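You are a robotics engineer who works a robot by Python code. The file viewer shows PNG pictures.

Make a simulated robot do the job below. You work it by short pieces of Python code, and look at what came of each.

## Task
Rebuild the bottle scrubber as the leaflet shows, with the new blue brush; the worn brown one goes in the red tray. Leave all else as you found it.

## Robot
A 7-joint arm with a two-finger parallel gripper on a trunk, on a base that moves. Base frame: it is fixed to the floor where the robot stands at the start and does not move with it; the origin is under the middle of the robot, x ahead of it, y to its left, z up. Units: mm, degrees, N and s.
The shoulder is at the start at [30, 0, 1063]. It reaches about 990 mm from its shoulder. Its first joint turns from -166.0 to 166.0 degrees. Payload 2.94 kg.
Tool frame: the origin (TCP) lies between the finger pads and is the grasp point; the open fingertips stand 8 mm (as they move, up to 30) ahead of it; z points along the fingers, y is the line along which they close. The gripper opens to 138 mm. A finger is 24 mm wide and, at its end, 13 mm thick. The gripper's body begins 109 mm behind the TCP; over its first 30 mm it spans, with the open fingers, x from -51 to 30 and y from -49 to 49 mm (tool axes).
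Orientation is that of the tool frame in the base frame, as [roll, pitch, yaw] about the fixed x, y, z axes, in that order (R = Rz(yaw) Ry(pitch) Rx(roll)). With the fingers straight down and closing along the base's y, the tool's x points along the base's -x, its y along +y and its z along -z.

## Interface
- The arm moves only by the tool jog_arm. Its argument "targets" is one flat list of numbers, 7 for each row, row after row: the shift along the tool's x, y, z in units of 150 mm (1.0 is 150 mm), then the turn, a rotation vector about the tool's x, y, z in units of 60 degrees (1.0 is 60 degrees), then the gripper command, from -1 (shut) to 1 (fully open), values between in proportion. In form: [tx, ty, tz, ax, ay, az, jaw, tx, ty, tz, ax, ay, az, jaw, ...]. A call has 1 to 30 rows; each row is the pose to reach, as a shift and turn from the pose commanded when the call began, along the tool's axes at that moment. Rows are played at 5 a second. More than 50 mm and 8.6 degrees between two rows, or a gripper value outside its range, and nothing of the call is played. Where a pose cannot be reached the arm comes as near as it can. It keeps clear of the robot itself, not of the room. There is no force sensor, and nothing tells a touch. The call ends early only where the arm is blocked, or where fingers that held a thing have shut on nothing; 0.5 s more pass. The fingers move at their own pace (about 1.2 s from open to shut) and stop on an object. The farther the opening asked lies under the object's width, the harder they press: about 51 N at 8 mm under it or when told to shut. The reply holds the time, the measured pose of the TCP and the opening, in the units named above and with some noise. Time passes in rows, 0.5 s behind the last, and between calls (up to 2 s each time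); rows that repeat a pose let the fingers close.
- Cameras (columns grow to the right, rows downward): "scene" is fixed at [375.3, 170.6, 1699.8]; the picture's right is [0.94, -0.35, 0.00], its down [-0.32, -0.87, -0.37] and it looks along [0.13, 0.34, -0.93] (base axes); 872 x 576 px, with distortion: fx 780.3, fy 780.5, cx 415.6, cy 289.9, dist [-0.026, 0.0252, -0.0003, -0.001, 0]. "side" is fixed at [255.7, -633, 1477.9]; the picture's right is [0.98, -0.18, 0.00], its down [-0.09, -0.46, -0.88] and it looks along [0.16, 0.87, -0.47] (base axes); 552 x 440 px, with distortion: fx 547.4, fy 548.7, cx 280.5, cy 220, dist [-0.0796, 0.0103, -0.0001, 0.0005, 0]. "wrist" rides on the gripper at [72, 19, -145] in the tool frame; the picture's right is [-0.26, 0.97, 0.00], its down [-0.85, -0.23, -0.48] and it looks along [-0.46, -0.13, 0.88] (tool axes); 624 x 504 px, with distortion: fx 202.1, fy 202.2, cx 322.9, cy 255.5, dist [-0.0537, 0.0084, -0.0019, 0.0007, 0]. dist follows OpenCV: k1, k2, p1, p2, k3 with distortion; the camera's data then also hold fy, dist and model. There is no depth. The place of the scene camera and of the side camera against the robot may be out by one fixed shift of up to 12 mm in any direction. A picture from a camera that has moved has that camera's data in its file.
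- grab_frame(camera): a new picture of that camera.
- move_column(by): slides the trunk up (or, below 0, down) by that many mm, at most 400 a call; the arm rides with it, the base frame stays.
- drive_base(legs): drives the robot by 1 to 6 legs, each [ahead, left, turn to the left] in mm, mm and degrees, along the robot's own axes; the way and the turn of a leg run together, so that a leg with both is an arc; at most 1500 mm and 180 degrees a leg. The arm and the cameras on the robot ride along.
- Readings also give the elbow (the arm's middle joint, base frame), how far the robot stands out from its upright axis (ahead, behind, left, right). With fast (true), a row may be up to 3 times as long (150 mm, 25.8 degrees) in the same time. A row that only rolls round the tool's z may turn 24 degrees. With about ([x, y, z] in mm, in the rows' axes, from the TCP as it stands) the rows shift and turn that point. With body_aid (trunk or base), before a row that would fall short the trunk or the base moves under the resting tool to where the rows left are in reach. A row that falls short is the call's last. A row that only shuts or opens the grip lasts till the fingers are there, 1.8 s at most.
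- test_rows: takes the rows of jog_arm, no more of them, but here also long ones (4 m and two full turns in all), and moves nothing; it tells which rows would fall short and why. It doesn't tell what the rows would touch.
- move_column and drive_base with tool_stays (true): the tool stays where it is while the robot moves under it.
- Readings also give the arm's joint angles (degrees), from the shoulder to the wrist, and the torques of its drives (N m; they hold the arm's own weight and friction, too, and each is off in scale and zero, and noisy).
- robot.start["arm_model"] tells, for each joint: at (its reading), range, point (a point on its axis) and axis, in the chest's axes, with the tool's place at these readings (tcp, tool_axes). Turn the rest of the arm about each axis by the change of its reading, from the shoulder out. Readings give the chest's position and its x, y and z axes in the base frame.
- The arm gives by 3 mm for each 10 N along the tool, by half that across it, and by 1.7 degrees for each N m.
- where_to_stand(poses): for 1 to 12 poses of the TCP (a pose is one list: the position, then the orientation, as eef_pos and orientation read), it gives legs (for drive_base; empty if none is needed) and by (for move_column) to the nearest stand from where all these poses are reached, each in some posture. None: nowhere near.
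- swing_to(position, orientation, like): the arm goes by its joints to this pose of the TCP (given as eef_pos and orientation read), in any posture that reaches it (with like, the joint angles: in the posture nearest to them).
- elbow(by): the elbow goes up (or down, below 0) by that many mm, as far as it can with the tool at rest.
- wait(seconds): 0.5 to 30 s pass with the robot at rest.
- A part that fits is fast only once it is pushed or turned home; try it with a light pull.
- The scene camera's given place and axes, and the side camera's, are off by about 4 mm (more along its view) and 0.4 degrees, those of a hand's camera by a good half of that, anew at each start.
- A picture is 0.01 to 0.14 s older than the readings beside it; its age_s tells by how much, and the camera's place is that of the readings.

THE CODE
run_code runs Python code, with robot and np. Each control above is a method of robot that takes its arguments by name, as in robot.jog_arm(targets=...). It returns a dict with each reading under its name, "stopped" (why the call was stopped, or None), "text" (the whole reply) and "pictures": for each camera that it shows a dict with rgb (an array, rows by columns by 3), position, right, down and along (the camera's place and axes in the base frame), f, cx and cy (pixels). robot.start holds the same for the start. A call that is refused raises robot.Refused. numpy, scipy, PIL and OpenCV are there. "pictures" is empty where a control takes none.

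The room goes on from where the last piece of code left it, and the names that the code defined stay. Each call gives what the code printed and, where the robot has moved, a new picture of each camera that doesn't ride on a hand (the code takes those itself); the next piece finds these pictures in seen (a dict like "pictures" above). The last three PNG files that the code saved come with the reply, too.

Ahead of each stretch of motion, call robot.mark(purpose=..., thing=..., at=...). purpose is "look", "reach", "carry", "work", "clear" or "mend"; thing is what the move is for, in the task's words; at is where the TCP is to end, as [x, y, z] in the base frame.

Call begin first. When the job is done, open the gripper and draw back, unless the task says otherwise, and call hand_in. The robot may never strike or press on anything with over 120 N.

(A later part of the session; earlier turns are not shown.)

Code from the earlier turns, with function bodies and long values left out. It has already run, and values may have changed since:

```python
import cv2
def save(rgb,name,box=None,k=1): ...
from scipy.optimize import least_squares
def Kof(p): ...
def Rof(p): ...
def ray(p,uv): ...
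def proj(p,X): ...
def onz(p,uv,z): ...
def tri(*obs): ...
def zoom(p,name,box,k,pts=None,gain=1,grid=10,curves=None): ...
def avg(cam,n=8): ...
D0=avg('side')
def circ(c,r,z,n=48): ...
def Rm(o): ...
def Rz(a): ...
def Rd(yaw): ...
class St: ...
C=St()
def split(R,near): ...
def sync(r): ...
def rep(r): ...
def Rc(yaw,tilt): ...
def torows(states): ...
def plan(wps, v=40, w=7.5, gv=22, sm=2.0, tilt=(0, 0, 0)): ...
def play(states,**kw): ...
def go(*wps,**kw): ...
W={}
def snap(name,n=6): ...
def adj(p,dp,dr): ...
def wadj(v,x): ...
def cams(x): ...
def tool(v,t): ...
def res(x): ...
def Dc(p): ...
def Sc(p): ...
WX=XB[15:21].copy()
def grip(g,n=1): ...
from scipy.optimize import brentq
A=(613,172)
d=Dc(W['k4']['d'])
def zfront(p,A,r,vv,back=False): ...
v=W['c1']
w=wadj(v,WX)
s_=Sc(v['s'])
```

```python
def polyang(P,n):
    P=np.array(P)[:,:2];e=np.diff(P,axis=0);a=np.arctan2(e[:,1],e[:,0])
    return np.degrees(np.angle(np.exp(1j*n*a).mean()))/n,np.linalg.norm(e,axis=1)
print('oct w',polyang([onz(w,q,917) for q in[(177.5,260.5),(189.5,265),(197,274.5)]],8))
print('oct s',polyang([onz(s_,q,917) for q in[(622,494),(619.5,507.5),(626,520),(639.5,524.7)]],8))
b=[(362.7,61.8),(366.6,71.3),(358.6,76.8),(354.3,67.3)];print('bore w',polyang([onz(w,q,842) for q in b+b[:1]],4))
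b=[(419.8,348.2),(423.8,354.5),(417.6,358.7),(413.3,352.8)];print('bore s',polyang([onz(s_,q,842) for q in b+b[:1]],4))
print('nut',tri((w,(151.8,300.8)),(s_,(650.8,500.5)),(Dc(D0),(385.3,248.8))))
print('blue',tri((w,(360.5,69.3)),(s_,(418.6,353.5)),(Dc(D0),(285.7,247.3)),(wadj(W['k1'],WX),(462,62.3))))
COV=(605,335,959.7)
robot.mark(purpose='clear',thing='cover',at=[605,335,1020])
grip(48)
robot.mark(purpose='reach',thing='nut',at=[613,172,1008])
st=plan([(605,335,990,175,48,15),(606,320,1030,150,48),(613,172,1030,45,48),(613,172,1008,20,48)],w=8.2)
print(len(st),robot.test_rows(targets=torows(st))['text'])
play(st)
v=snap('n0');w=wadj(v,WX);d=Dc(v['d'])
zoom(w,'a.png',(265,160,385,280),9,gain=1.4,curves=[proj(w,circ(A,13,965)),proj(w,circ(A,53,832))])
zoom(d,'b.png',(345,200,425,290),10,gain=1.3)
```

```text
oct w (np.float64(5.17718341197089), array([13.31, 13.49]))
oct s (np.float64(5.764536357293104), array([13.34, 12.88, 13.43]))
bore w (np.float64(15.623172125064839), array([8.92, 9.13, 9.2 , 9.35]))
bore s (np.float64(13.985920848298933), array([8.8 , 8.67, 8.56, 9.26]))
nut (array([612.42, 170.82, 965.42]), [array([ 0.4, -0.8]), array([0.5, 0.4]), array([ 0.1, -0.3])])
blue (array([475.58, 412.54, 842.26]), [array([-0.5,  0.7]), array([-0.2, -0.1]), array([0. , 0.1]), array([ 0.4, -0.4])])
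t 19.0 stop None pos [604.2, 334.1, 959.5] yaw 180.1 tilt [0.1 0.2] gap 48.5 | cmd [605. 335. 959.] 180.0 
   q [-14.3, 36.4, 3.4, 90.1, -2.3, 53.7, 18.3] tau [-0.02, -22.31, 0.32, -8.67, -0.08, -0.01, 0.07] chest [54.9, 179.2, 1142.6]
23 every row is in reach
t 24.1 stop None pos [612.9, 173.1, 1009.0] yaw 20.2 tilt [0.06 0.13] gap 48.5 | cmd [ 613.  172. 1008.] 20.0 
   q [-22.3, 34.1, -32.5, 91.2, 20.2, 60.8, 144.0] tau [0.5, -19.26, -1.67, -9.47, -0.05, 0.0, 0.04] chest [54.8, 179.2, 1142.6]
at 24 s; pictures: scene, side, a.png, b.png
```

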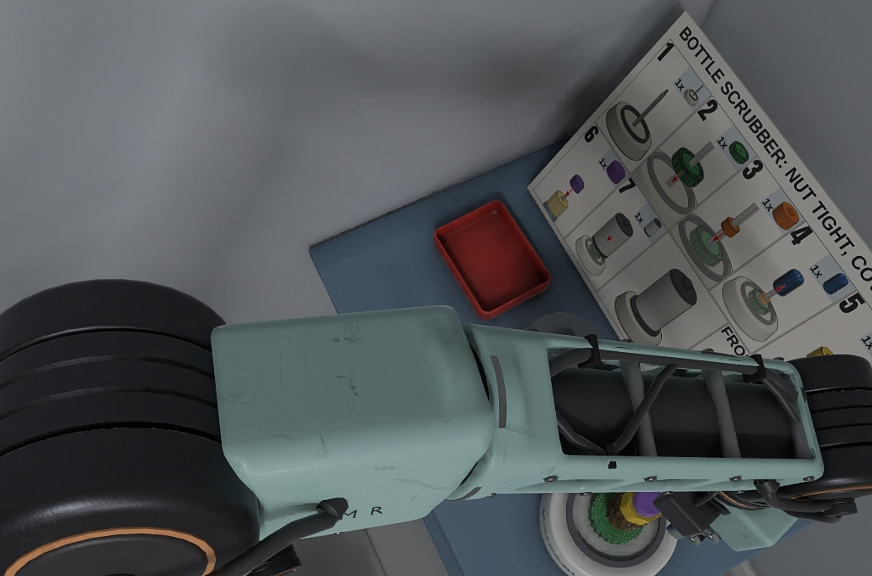

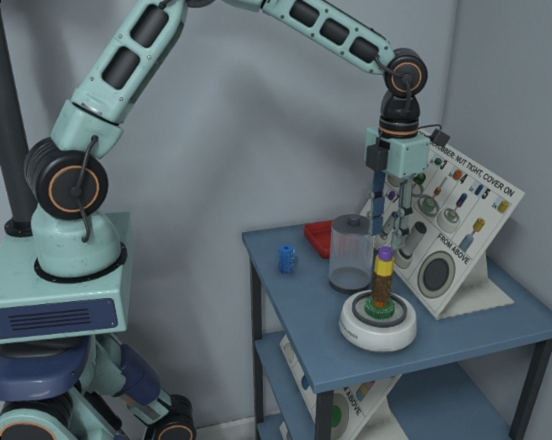

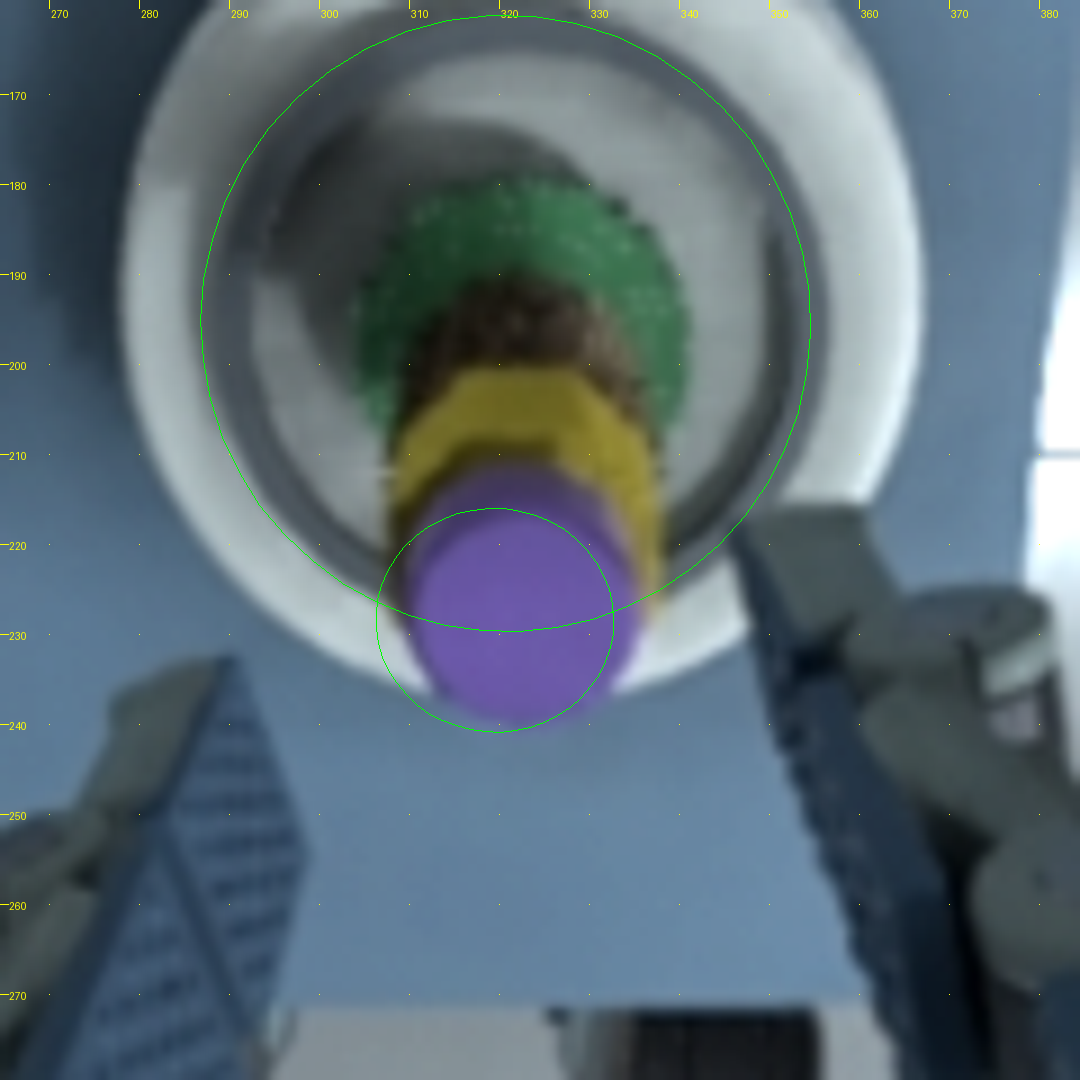

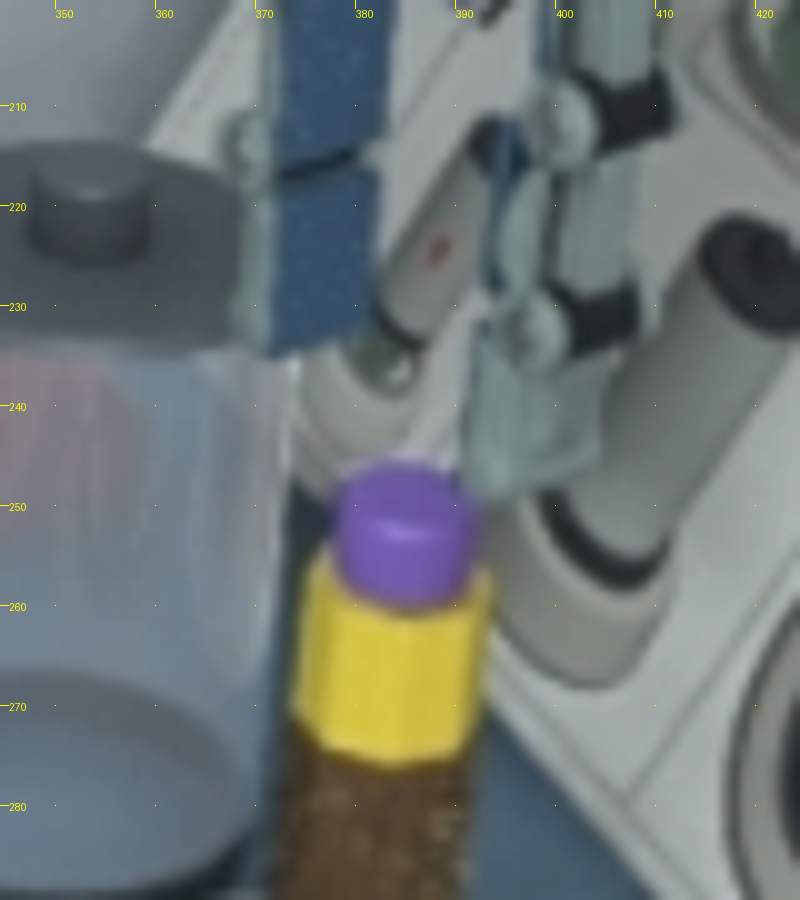

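```python
from scipy.ndimage import map_coordinates,gaussian_filter1d
def edgepts(p,c,r,z,angs,feat,sign,rng=3.5,thr=2):
    a=np.radians(angs);mk=lambda rr:np.stack([c[0]+rr*np.cos(a),c[1]+rr*np.sin(a),np.full(len(a),z)],1)
    P=proj(p,mk(r));N=proj(p,mk(r+.5))-P;N/=np.linalg.norm(N,axis=1)[:,None]
    F=p['rgb'].astype(float)@np.array(feat,float); t=np.arange(-rng-1,rng+1.01,.1);out=[]
    for q,n in zip(P,N):
        s=map_coordinates(F,[q[1]+t*n[1],q[0]+t*n[0]],order=1)
        g=sign*gaussian_filter1d(s,6,order=1)*10;i=np.argmax(g[10:-10])+10
        if g[i]>thr and 10<i<len(t)-11: out.append(q+t[i]*n)
    return np.array(out)
def onzs(p,uv,z):
    x=cv2.undistortPointsIter(np.array(uv,float)[:,None],Kof(p),np.array(p['dist']),None,None,(3,50,1e-9))[:,0]
    d=np.c_[x,np.ones(len(x))]@Rof(p).T
    return p['position']+d*((z-p['position'][2])/d[:,2])[:,None]
LUM=(1/3,1/3,1/3);PUR=(.3,-1,.7)
def near(p,c): return np.degrees(np.arctan2(p['position'][1]-c[1],p['position'][0]-c[0]))
A=(613,171);OB=[]
for k in['k1','k2','k3','k4','c1','n0']:
    w=wadj(W[k],WX);a0=near(w,A)
    OB.append((k,'ring',edgepts(w,A,53,830,a0+(np.arange(-80,81,5) if k[0]=='k' else np.arange(-135,136,5) if k=='n0' else np.r_[-140:-60:5,60:140:5]),LUM,1)))
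    if k in('k1','k2'): OB.append((k,'lid',edgepts(w,A,45,973,a0+np.r_[-90:80:5,160:200:5],LUM,1)))
    if k in('c1','n0'): OB.append((k,'nut',edgepts(w,A,13,964.5,a0+np.r_[85:276:6],PUR,-1)))
VK=['k1','k2','k3','k4','c1','n0']
def res2(x):
    wx=x[:6];o=[wx[:3]/1.5,wx[3:]/.18];par=dict(ring=x[8:10],lid=x[10:12],nut=x[12:14])
    o.append((x[8:14]-[53,830,45,973,13,964.5])/[2,2,2,1.5,.4,1.5]);o.append(x[14:16]/.5)
    cs={}
    for i,k in enumerate(VK):
        e=x[19+6*i:25+6*i];o+=[e[:3]/.4,e[3:]/.1];cs[k]=adj(wadj(W[k],wx),e[:3],e[3:])
    for k,n,uv in OB:
        r_,z=par[n];P=onzs(cs[k],uv,z);c=x[6:8]+(x[14:16] if n=='lid' else 0)
        o.append((np.linalg.norm(P[:,:2]-c,axis=1)-r_)/(1.0 if n=='ring' else .6))
    for k,uv in[('c1',(360.5,69.3)),('k1',(462,62.3))]: o.append((proj(cs[k],x[16:19])-uv)/.3)
    return np.concatenate(o)
f=least_squares(res2,np.r_[WX,A,53,830,45,973,13,964.5,0,0,475.6,412.5,842,np.zeros(6*len(VK))],loss='soft_l1');x=f.x
sd=np.sqrt(np.diag(np.linalg.inv(f.jac.T@f.jac)))
print(f.cost,len(f.fun),'\nWX',x[:6],sd[:6],'\nA',x[6:8],sd[6:8],x[8:19],'\n',x[19:].reshape(-1,6))
```

```text
136.52855616392168 404 
WX [-2.68 -2.23  3.55 -0.52  0.01 -0.08] [0.69 0.66 1.49 0.17 0.11 0.17] 
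A [613.32 170.18] [0.59 0.57] [ 53.76 832.78  45.74 973.7   12.79 964.34  -0.44  -0.3  475.57 410.86
 843.29] 
 [[ 0.    0.12  0.39  0.01 -0.    0.01]
 [ 0.08 -0.25 -0.27 -0.05  0.04 -0.01]
 [-0.12 -0.08  0.06 -0.03  0.04 -0.01]
 [-0.06  0.18 -0.03  0.08  0.02  0.01]
 [ 0.16 -0.03  0.04 -0.01  0.02  0.03]
 [-0.05  0.04 -0.28 -0.21  0.18 -0.  ]]
at 24 s; pictures: none, as the robot has not moved
```

```python
def fitc(P,r=None):
    g=lambda x:np.linalg.norm(P[:,:2]-x[:2],axis=1)-(x[2] if r is None else r)
    f=least_squares(g,np.r_[P[:,:2].mean(0),10] if r is None else np.r_[A,r],loss='cauchy',f_scale=.3);return f.x,np.median(abs(f.fun)),(abs(f.fun)>1).sum(),len(P)
for k,n,uv in OB:
    r_,z=dict(ring=(53.8,832),lid=(45.7,973.7),nut=(12.8,964.3))[n]
    w=wadj(W[k],np.array([0,0,2,0,0,0.]))
    print(k,n,fitc(onzs(w,uv,z),r_),W[k]['r']['eef_pos'],W[k]['r']['orientation'])
for k,fn in[('n0','a.png'),('k2','b.png')]:
    zoom(W[k]['w'],fn,(265,150,385,290),7,gain=1.4,pts=np.concatenate([uv for kk,n,uv in OB if kk==k]))
k='c1';zoom(W[k]['w'],'c.png',(130,190,280,320),7,gain=1.4,pts=np.concatenate([uv for kk,n,uv in OB if kk==k]))
```

```text
k1 ring (array([610.81, 168.7 ,  53.8 ]), np.float64(0.2023215841831849), np.int64(0), 32) [602.1, 171.3, 1066.4] [-180.0, 0.0, -180.0]
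k1 lid (array([610.42, 169.58,  45.7 ]), np.float64(0.233906552832984), np.int64(3), 39) [602.1, 171.3, 1066.4] [-180.0, 0.0, -180.0]
k2 ring (array([611.02, 169.99,  53.8 ]), np.float64(0.12485544416089311), np.int64(5), 33) [612.3, 171.2, 1008.4] [-180.0, -0.3, -179.8]
k2 lid (array([610.31, 171.01,  45.7 ]), np.float64(0.2646683695734886), np.int64(12), 38) [612.3, 171.2, 1008.4] [-180.0, -0.3, -179.8]
k3 ring (array([611.2 , 169.78,  53.8 ]), np.float64(0.08344658858759857), np.int64(3), 33) [612.0, 172.6, 1005.4] [-180.0, -0.3, -179.8]
k4 ring (array([611.06, 168.08,  53.8 ]), np.float64(0.1273222031589647), np.int64(3), 32) [613.4, 172.7, 1036.1] [-179.9, -0.3, -179.8]
c1 ring (array([611.86, 165.02,  53.8 ]), np.float64(0.33068247188019484), np.int64(7), 29) [604.7, 335.0, 960.5] [179.9, -0.2, -179.9]
c1 nut (array([612.25, 166.3 ,  12.8 ]), np.float64(0.11729028533308483), np.int64(1), 32) [604.7, 335.0, 960.5] [179.9, -0.2, -179.9]
n0 ring (array([615.2 , 172.16,  53.8 ]), np.float64(0.22658294120661893), np.int64(19), 50) [612.9, 173.1, 1009.0] [-179.9, 0.1, 20.2]
n0 nut (array([615.7 , 171.16,  12.8 ]), np.float64(0.13534542952466477), np.int64(0), 32) [612.9, 173.1, 1009.0] [-179.9, 0.1, 20.2]
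at 24 s; pictures: a.png, b.png, c.png
```

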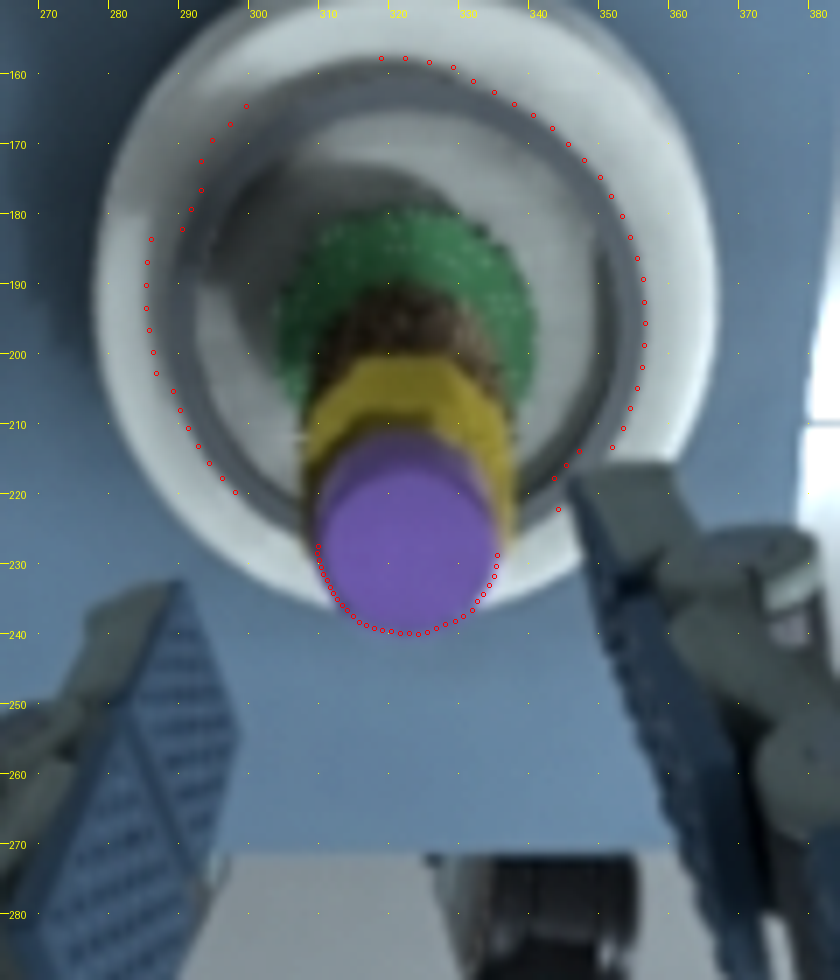

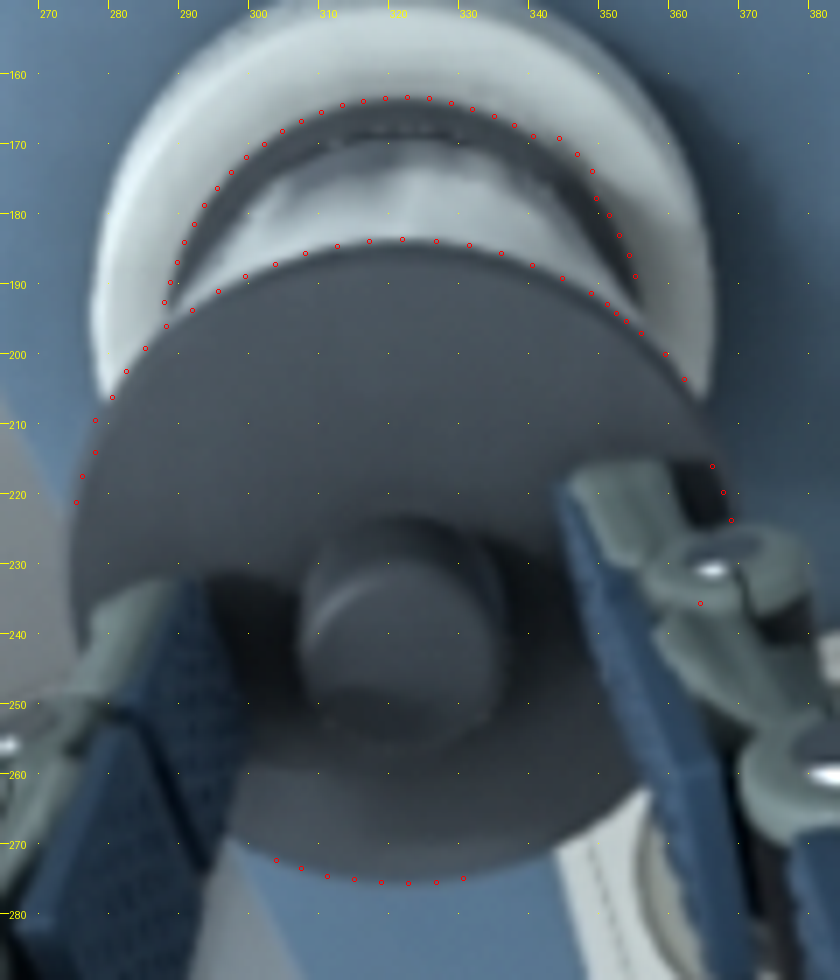

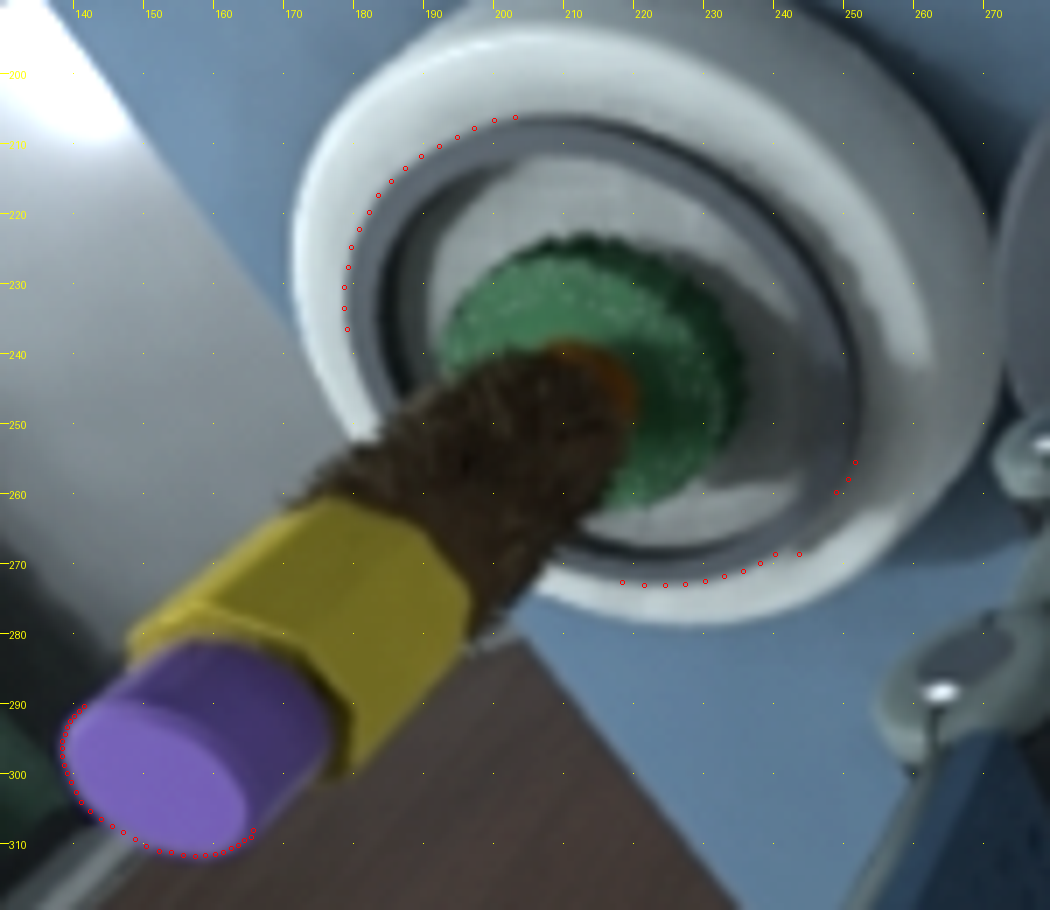

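```python
WX=np.array([-2.6,-1.0,3.0,-.3,0,-.08]);A=(613.3,170.4)
robot.mark(purpose='reach',thing='nut',at=[*A,977.5])
go((*A,990,20,42,12),(*A,977.5,20,36,8),(*A,977.5,20,13),gv=10,sm=1.5)
v=snap('n1');w=wadj(v,WX);d=Dc(v['d'])
zoom(w,'a.png',(265,160,385,290),8,gain=1.4,curves=[proj(w,circ(A,13,965)),proj(w,circ(A,53.8,832))])
zoom(d,'b.png',(345,200,425,290),10,gain=1.3)
```

```text
t 26.2 stop None pos [613.1, 171.1, 978.7] yaw 20.2 tilt [0.12 0.26] gap 25.5 | cmd [613.3 170.4 977.5] 20.0 
   q [-21.4, 36.6, -31.4, 92.6, 21.8, 57.2, 142.7] tau [-0.02, -19.44, -2.06, -7.84, -0.14, 0.03, 0.03] chest [54.8, 179.3, 1142.6]
at 26 s; pictures: scene, side, a.png, b.png
```

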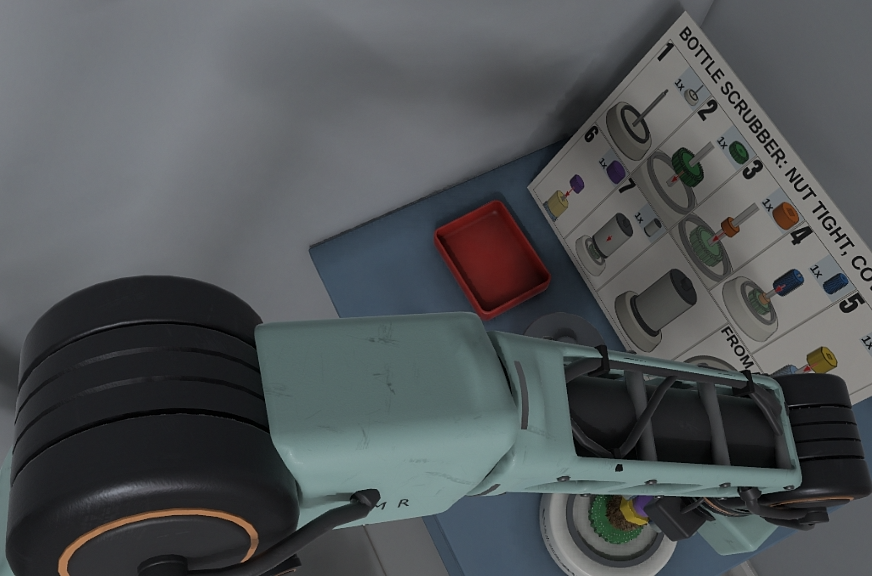

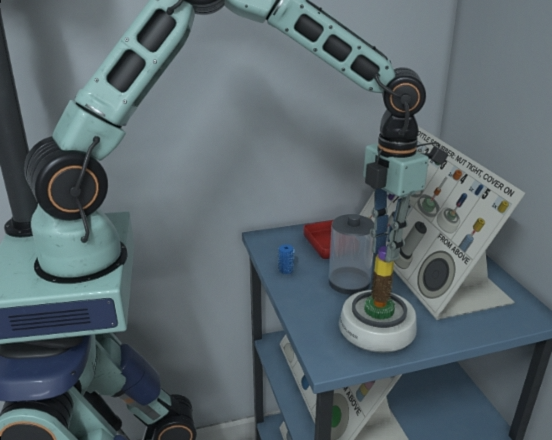

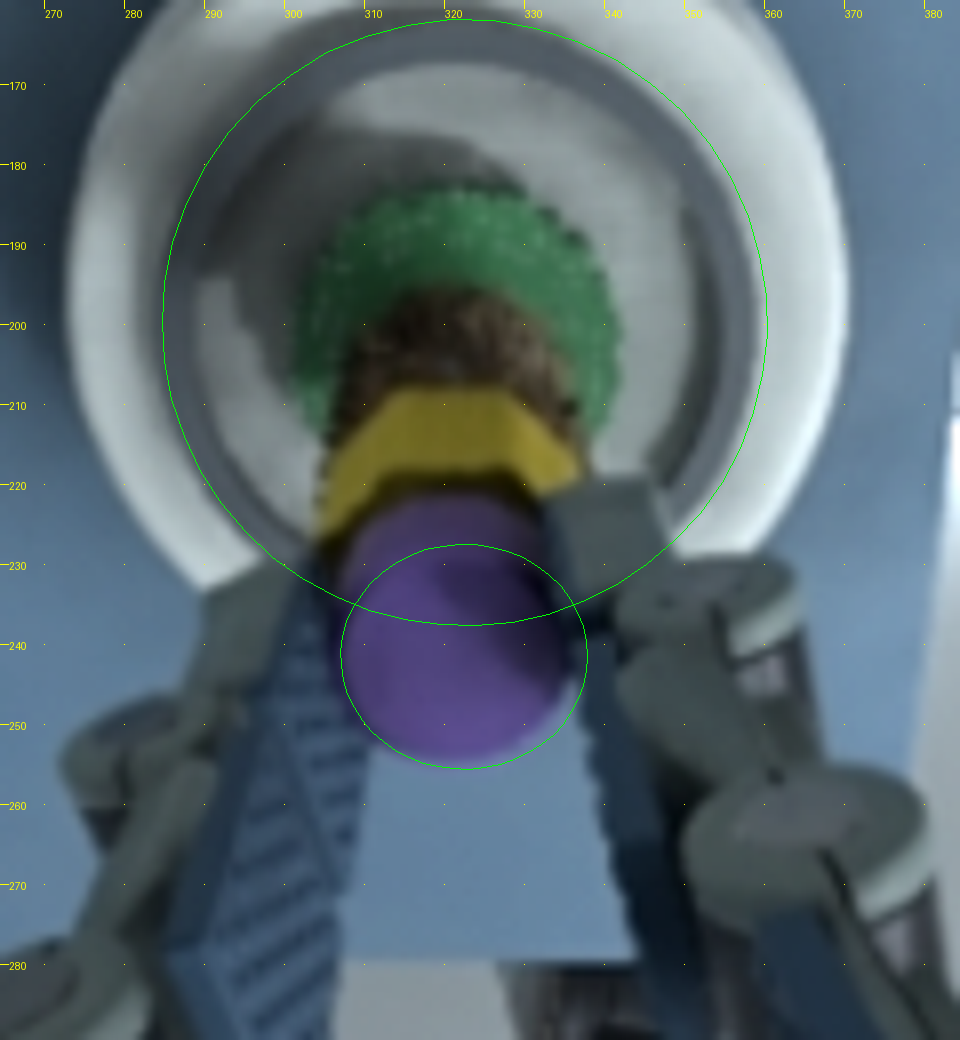

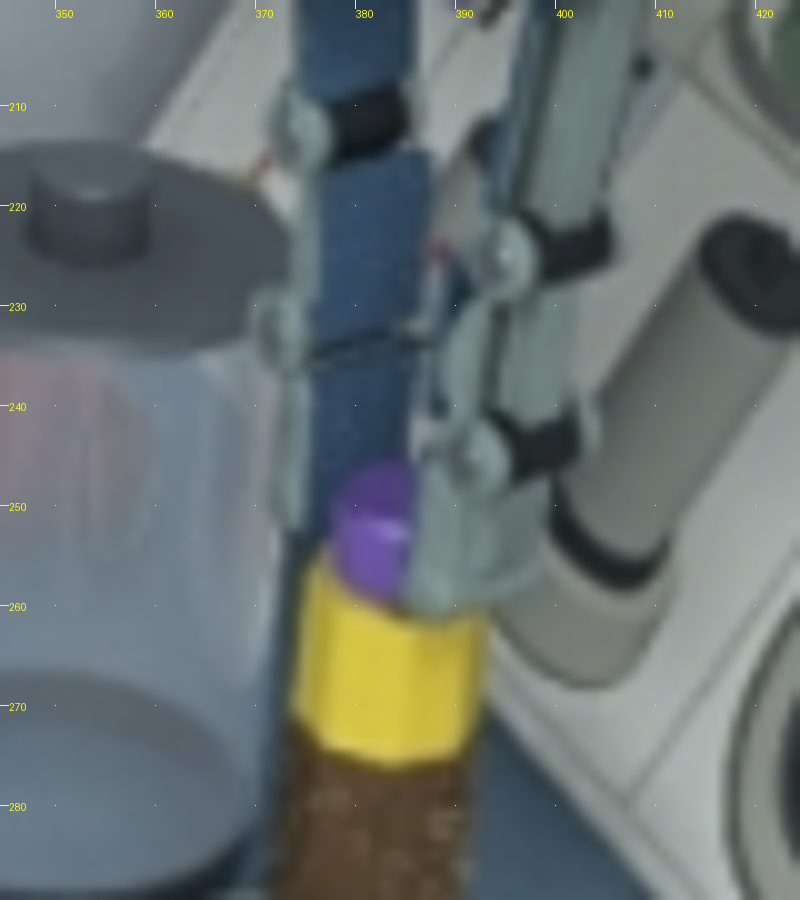

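```python
def look(name,wb=(265,160,385,290),db=(325,210,435,360),kw=8,kd=7,g=1.4):
    v=snap(name);w=wadj(v,WX);d=Dc(v['d'])
    zoom(w,'a.png',wb,kw,gain=g);zoom(d,'b.png',db,kd,gain=1.3);return v,w,d
robot.mark(purpose='work',thing='nut',at=[*A,978])
go((*A,977.8,50,13),w=6)
v,w,d=look('n2')
```

```text
t 27.9 stop None pos [613.4, 171.1, 978.6] yaw 50.0 tilt [-0.04  0.42] gap 25.5 | cmd [613.3 170.4 977.8] 50.0 
   q [-17.1, 35.3, -24.9, 92.4, 16.8, 56.4, 116.6] tau [0.31, -20.95, -1.12, -9.26, -0.15, 0.02, -0.04] chest [54.9, 179.2, 1142.6]
at 28 s; pictures: scene, side, a.png, b.png
```

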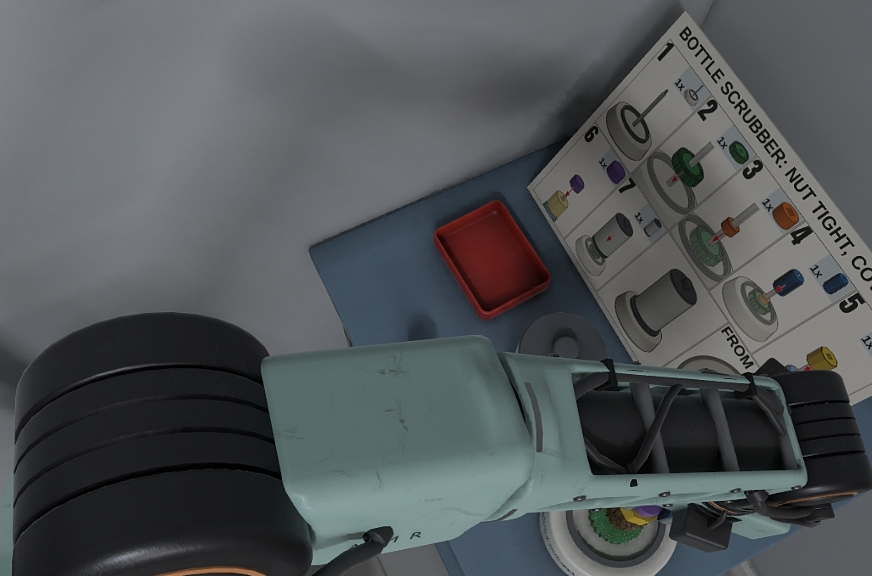

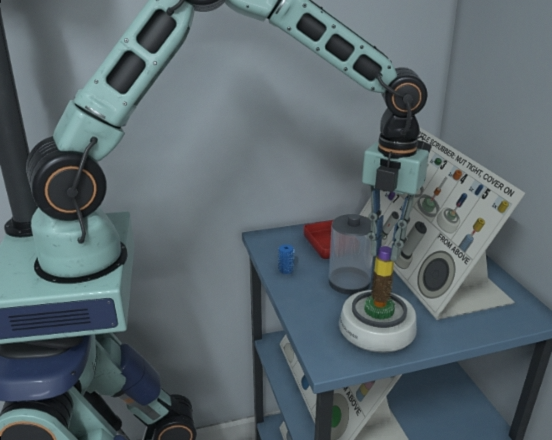

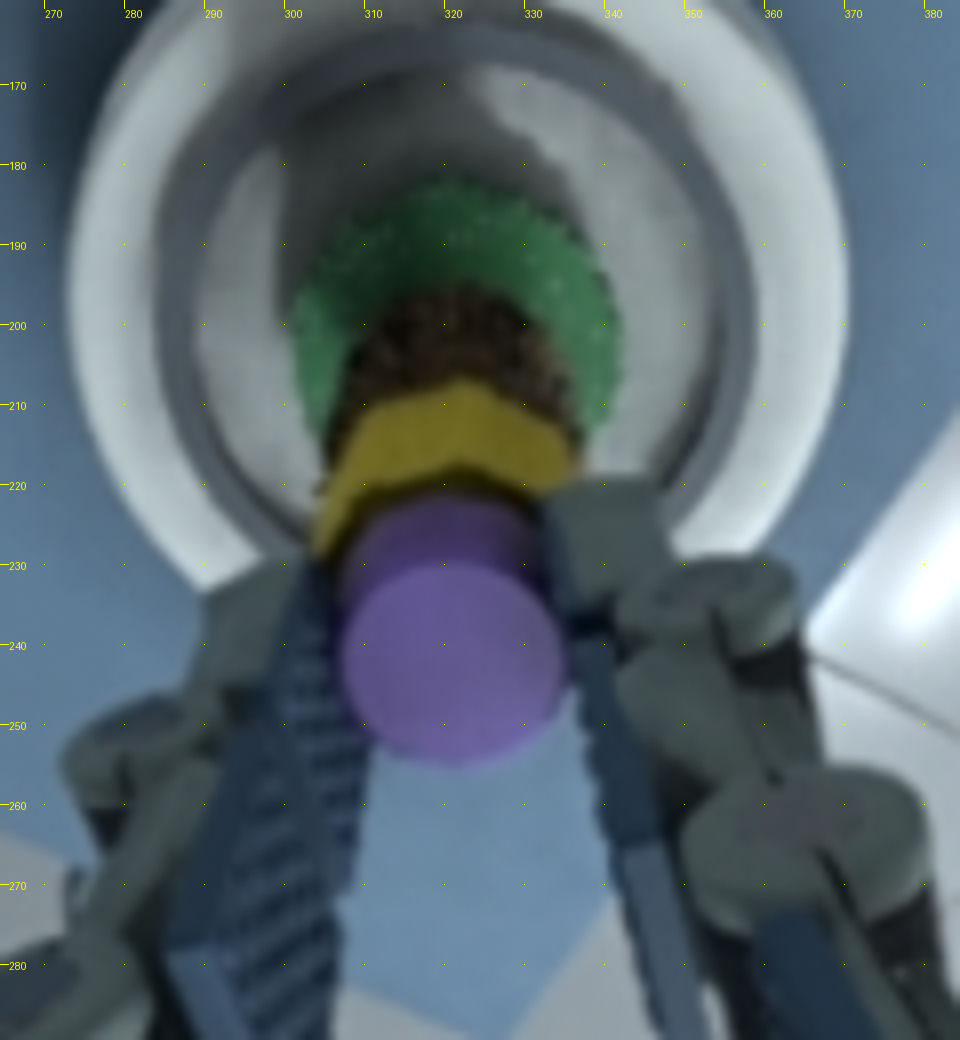

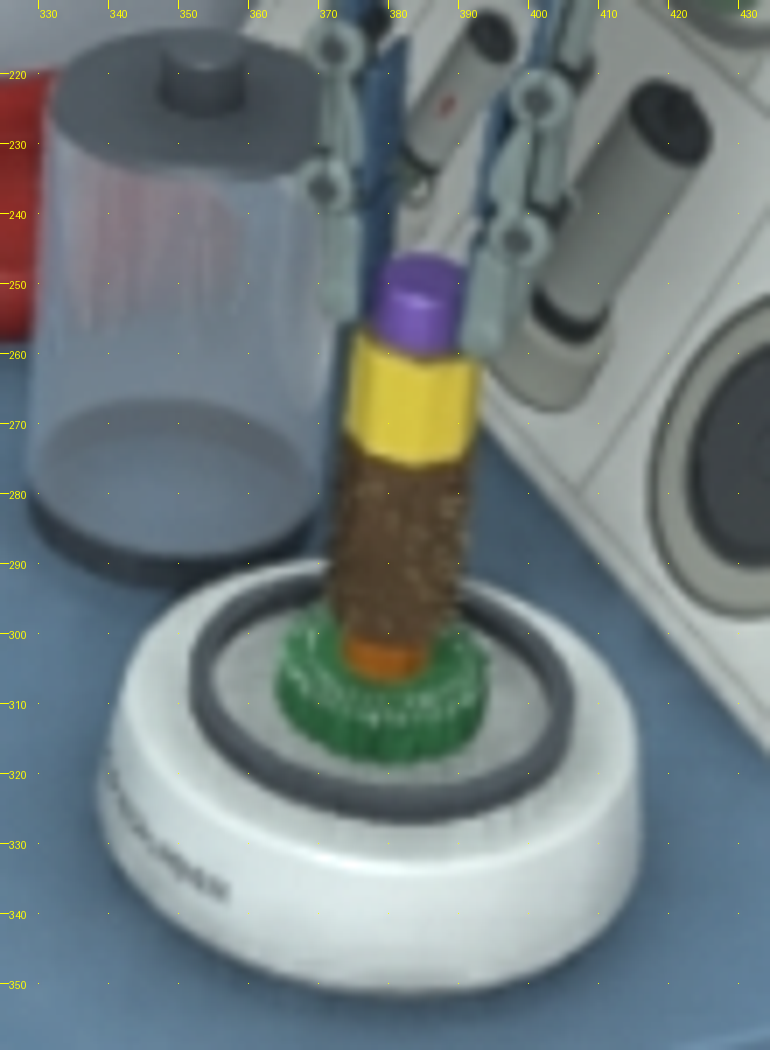

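```python
robot.mark(purpose='work',thing='nut',at=[*A,979.5])
go((*A,979.5,200,13),w=8.3,sm=1)
v,w,d=look('n3')
def ringc(k,wx=None):
    w=wadj(W[k],WX if wx is None else wx);a0=near(w,A)
    uv=edgepts(w,A,53.8,832,a0+np.arange(-125,126,4),LUM,1,rng=2.5,thr=6)
    return fitc(onzs(w,uv,832),53.8)
for k in['n0','n1','n2','n3']: print(k,ringc(k))
```

```text
t 32.1 stop None pos [612.9, 171.3, 978.5] yaw 200.2 tilt [-0.22  0.02] gap 25.5 | cmd [613.3 170.4 979.5] 200.0 
   q [6.8, 33.1, 8.3, 92.7, -5.7, 54.7, -16.8] tau [1.42, -22.8, -0.28, -10.5, -0.59, 0.45, 0.03] chest [55.8, 180.3, 1143.5]
n0 (array([613.08, 170.57,  53.8 ]), np.float64(0.19429553919132658), np.int64(8), 46)
n1 (array([612.77, 171.99,  53.8 ]), np.float64(0.20455589119314865), np.int64(10), 50)
n2 (array([613.44, 173.33,  53.8 ]), np.float64(0.21413920299275446), np.int64(3), 43)
n3 (array([613.03, 171.13,  53.8 ]), np.float64(0.13297573194785173), np.int64(2), 57)
at 32 s; pictures: scene, side, a.png, b.png
```

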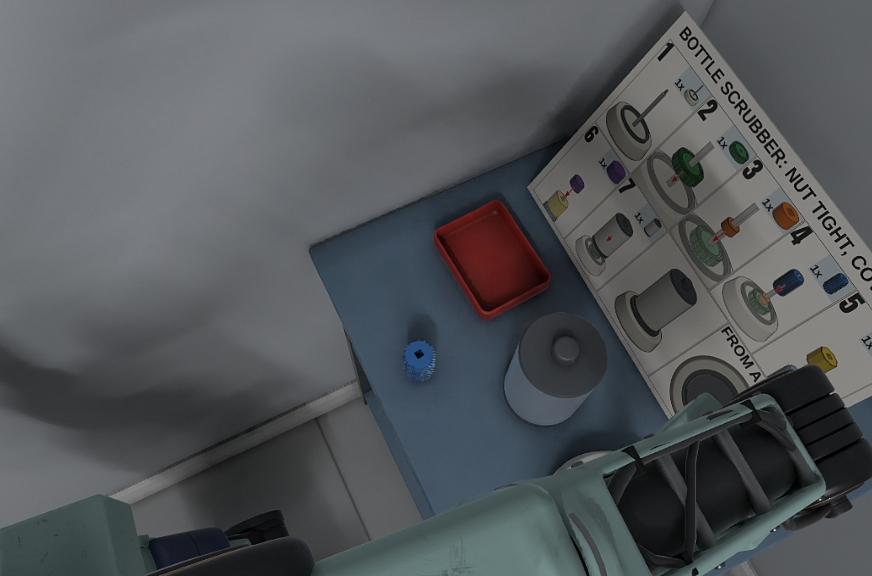

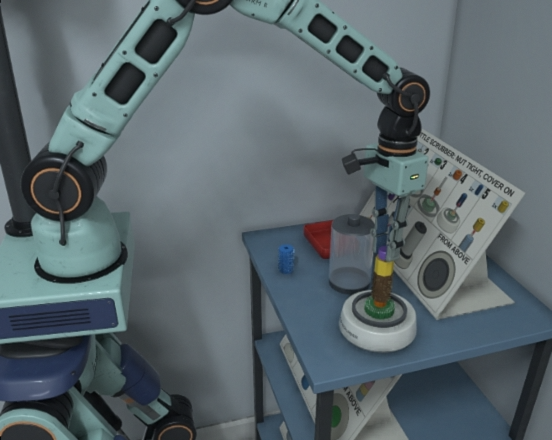

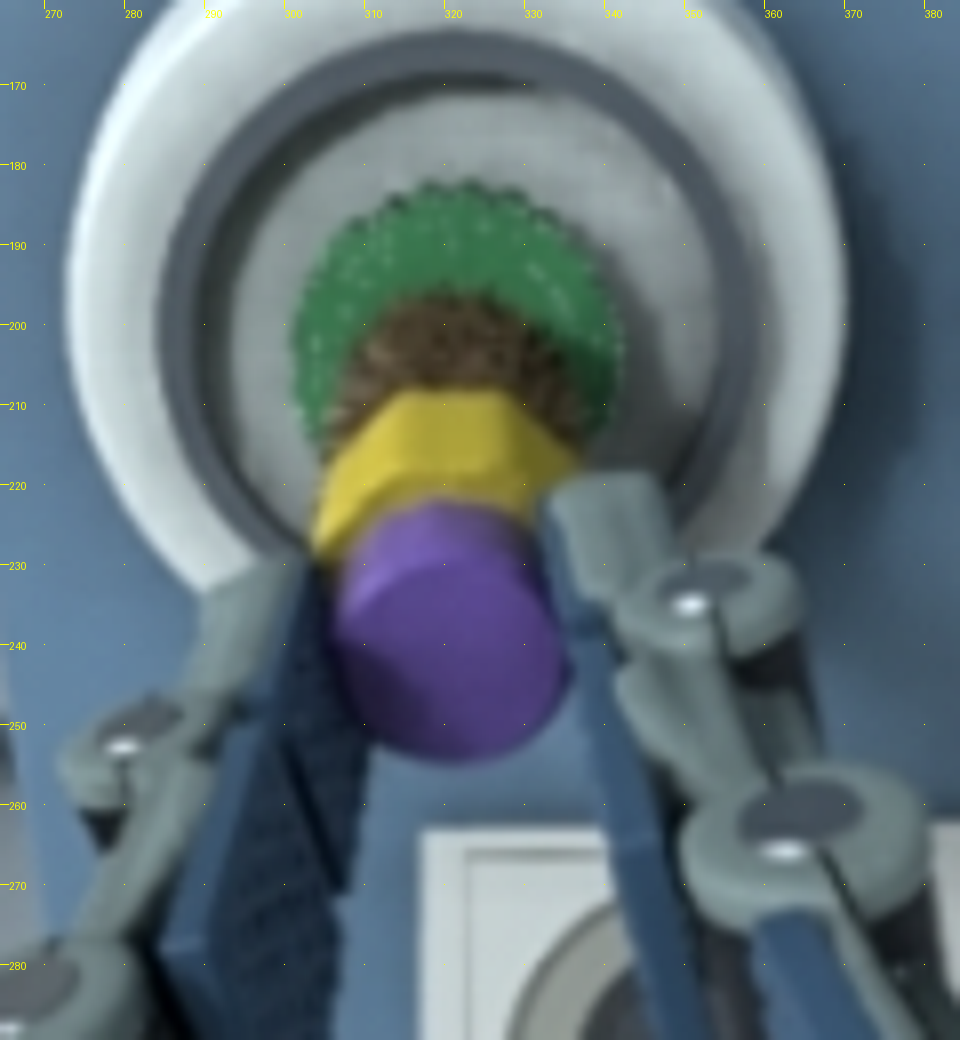

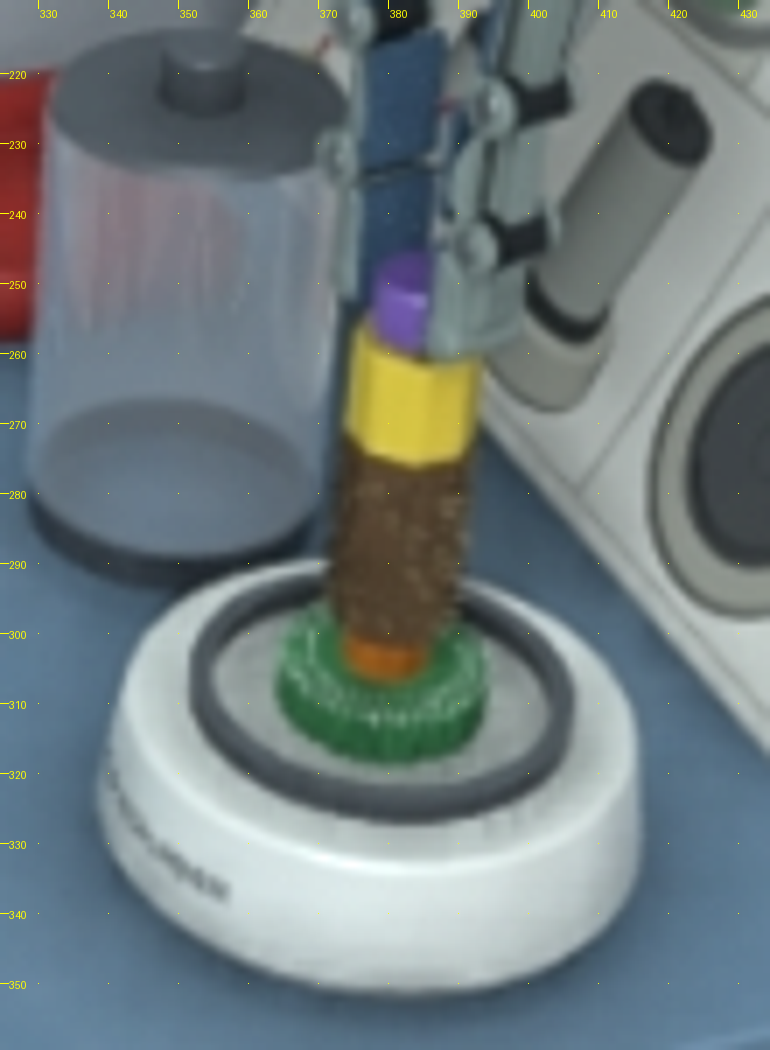

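```python
from scipy.ndimage import gaussian_filter
def shift(p,q,box,x0=(0,0),sg=.6):
    a=gaussian_filter(p['rgb'].astype(float),(sg,sg,0));b=gaussian_filter(q['rgb'].astype(float),(sg,sg,0))
    vv,uu=np.mgrid[box[1]:box[3],box[0]:box[2]];T=a[vv,uu]
    m=12;u0=int(box[0]+x0[0])-m;v0=int(box[1]+x0[1])-m;bb=b[v0:v0+box[3]-box[1]+2*m,u0:u0+box[2]-box[0]+2*m]
    def g(x):
        B=np.stack([map_coordinates(bb[...,c],[vv+x[1]-v0,uu+x[0]-u0],order=3) for c in range(3)],-1)
        return (B*x[2]+x[3]-T).ravel()
    f=least_squares(g,[x0[0]+.01,x0[1]+.01,1,0],loss='soft_l1',f_scale=4,diff_step=None);return f.x[:2],np.std(f.fun)
print('finger',shift(W['n1']['d'],W['n3']['d'],(386,222,402,258)))
print('nut',shift(W['n1']['d'],W['n3']['d'],(376,243,386,256)))
print('yel',shift(W['n1']['d'],W['n3']['d'],(370,264,396,280)))
print('base',shift(W['c1']['d'],W['n3']['d'],(335,300,420,355)),shift(D0,W['n3']['d'],(335,328,420,355)))
print('wrist ring',shift(W['n1']['w'],W['n3']['w'],(268,140,375,165)))
```

```text
finger (array([ 0.14, -0.33]), np.float64(3.303695771781856))
nut (array([ 0.2, -0.1]), np.float64(3.0331696316882533))
yel (array([ 0.04, -0.03]), np.float64(1.1861932522929102))
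base (array([0.01, 0.01]), np.float64(1.6221001435967661)) (array([0.01, 0.01]), np.float64(0.5495485038630765))
wrist ring (array([-4.23, -0.78]), np.float64(23.473836873988535))
at 32 s; pictures: none, as the robot has not moved
```

```python
def roll(yaw,w=20,gap=None,test=False):
    st=plan([(*C.p,yaw,C.gap if gap is None else gap)],w=w,sm=1.5)
    if test: print(robot.test_rows(targets=torows(st))['text']);return
    return play(st)
roll(350,test=True)
roll(350,w=17)
v,w,d=look('n4',db=(350,220,420,290),kd=12)
print('base',shift(D0,v['d'],(335,328,420,355)));print(ringc('n4'))
```

```text
every row is in reach
t 34.7 stop None pos [610.9, 171.4, 978.8] yaw 350.5 tilt [0.12 0.08] gap 25.5 | cmd [613.3 170.4 979.5] 350.0 
   q [29.9, 39.3, 41.5, 92.8, -29.1, 59.2, -150.0] tau [1.47, -21.99, 2.53, -8.89, -0.53, 0.36, 0.03] chest [55.4, 180.4, 1143.5]
base (array([-0.  ,  0.01]), np.float64(0.551120120383325))
(array([612.87, 173.45,  53.8 ]), np.float64(0.11261503324380229), np.int64(5), 56)
at 35 s; pictures: scene, side, a.png, b.png
```

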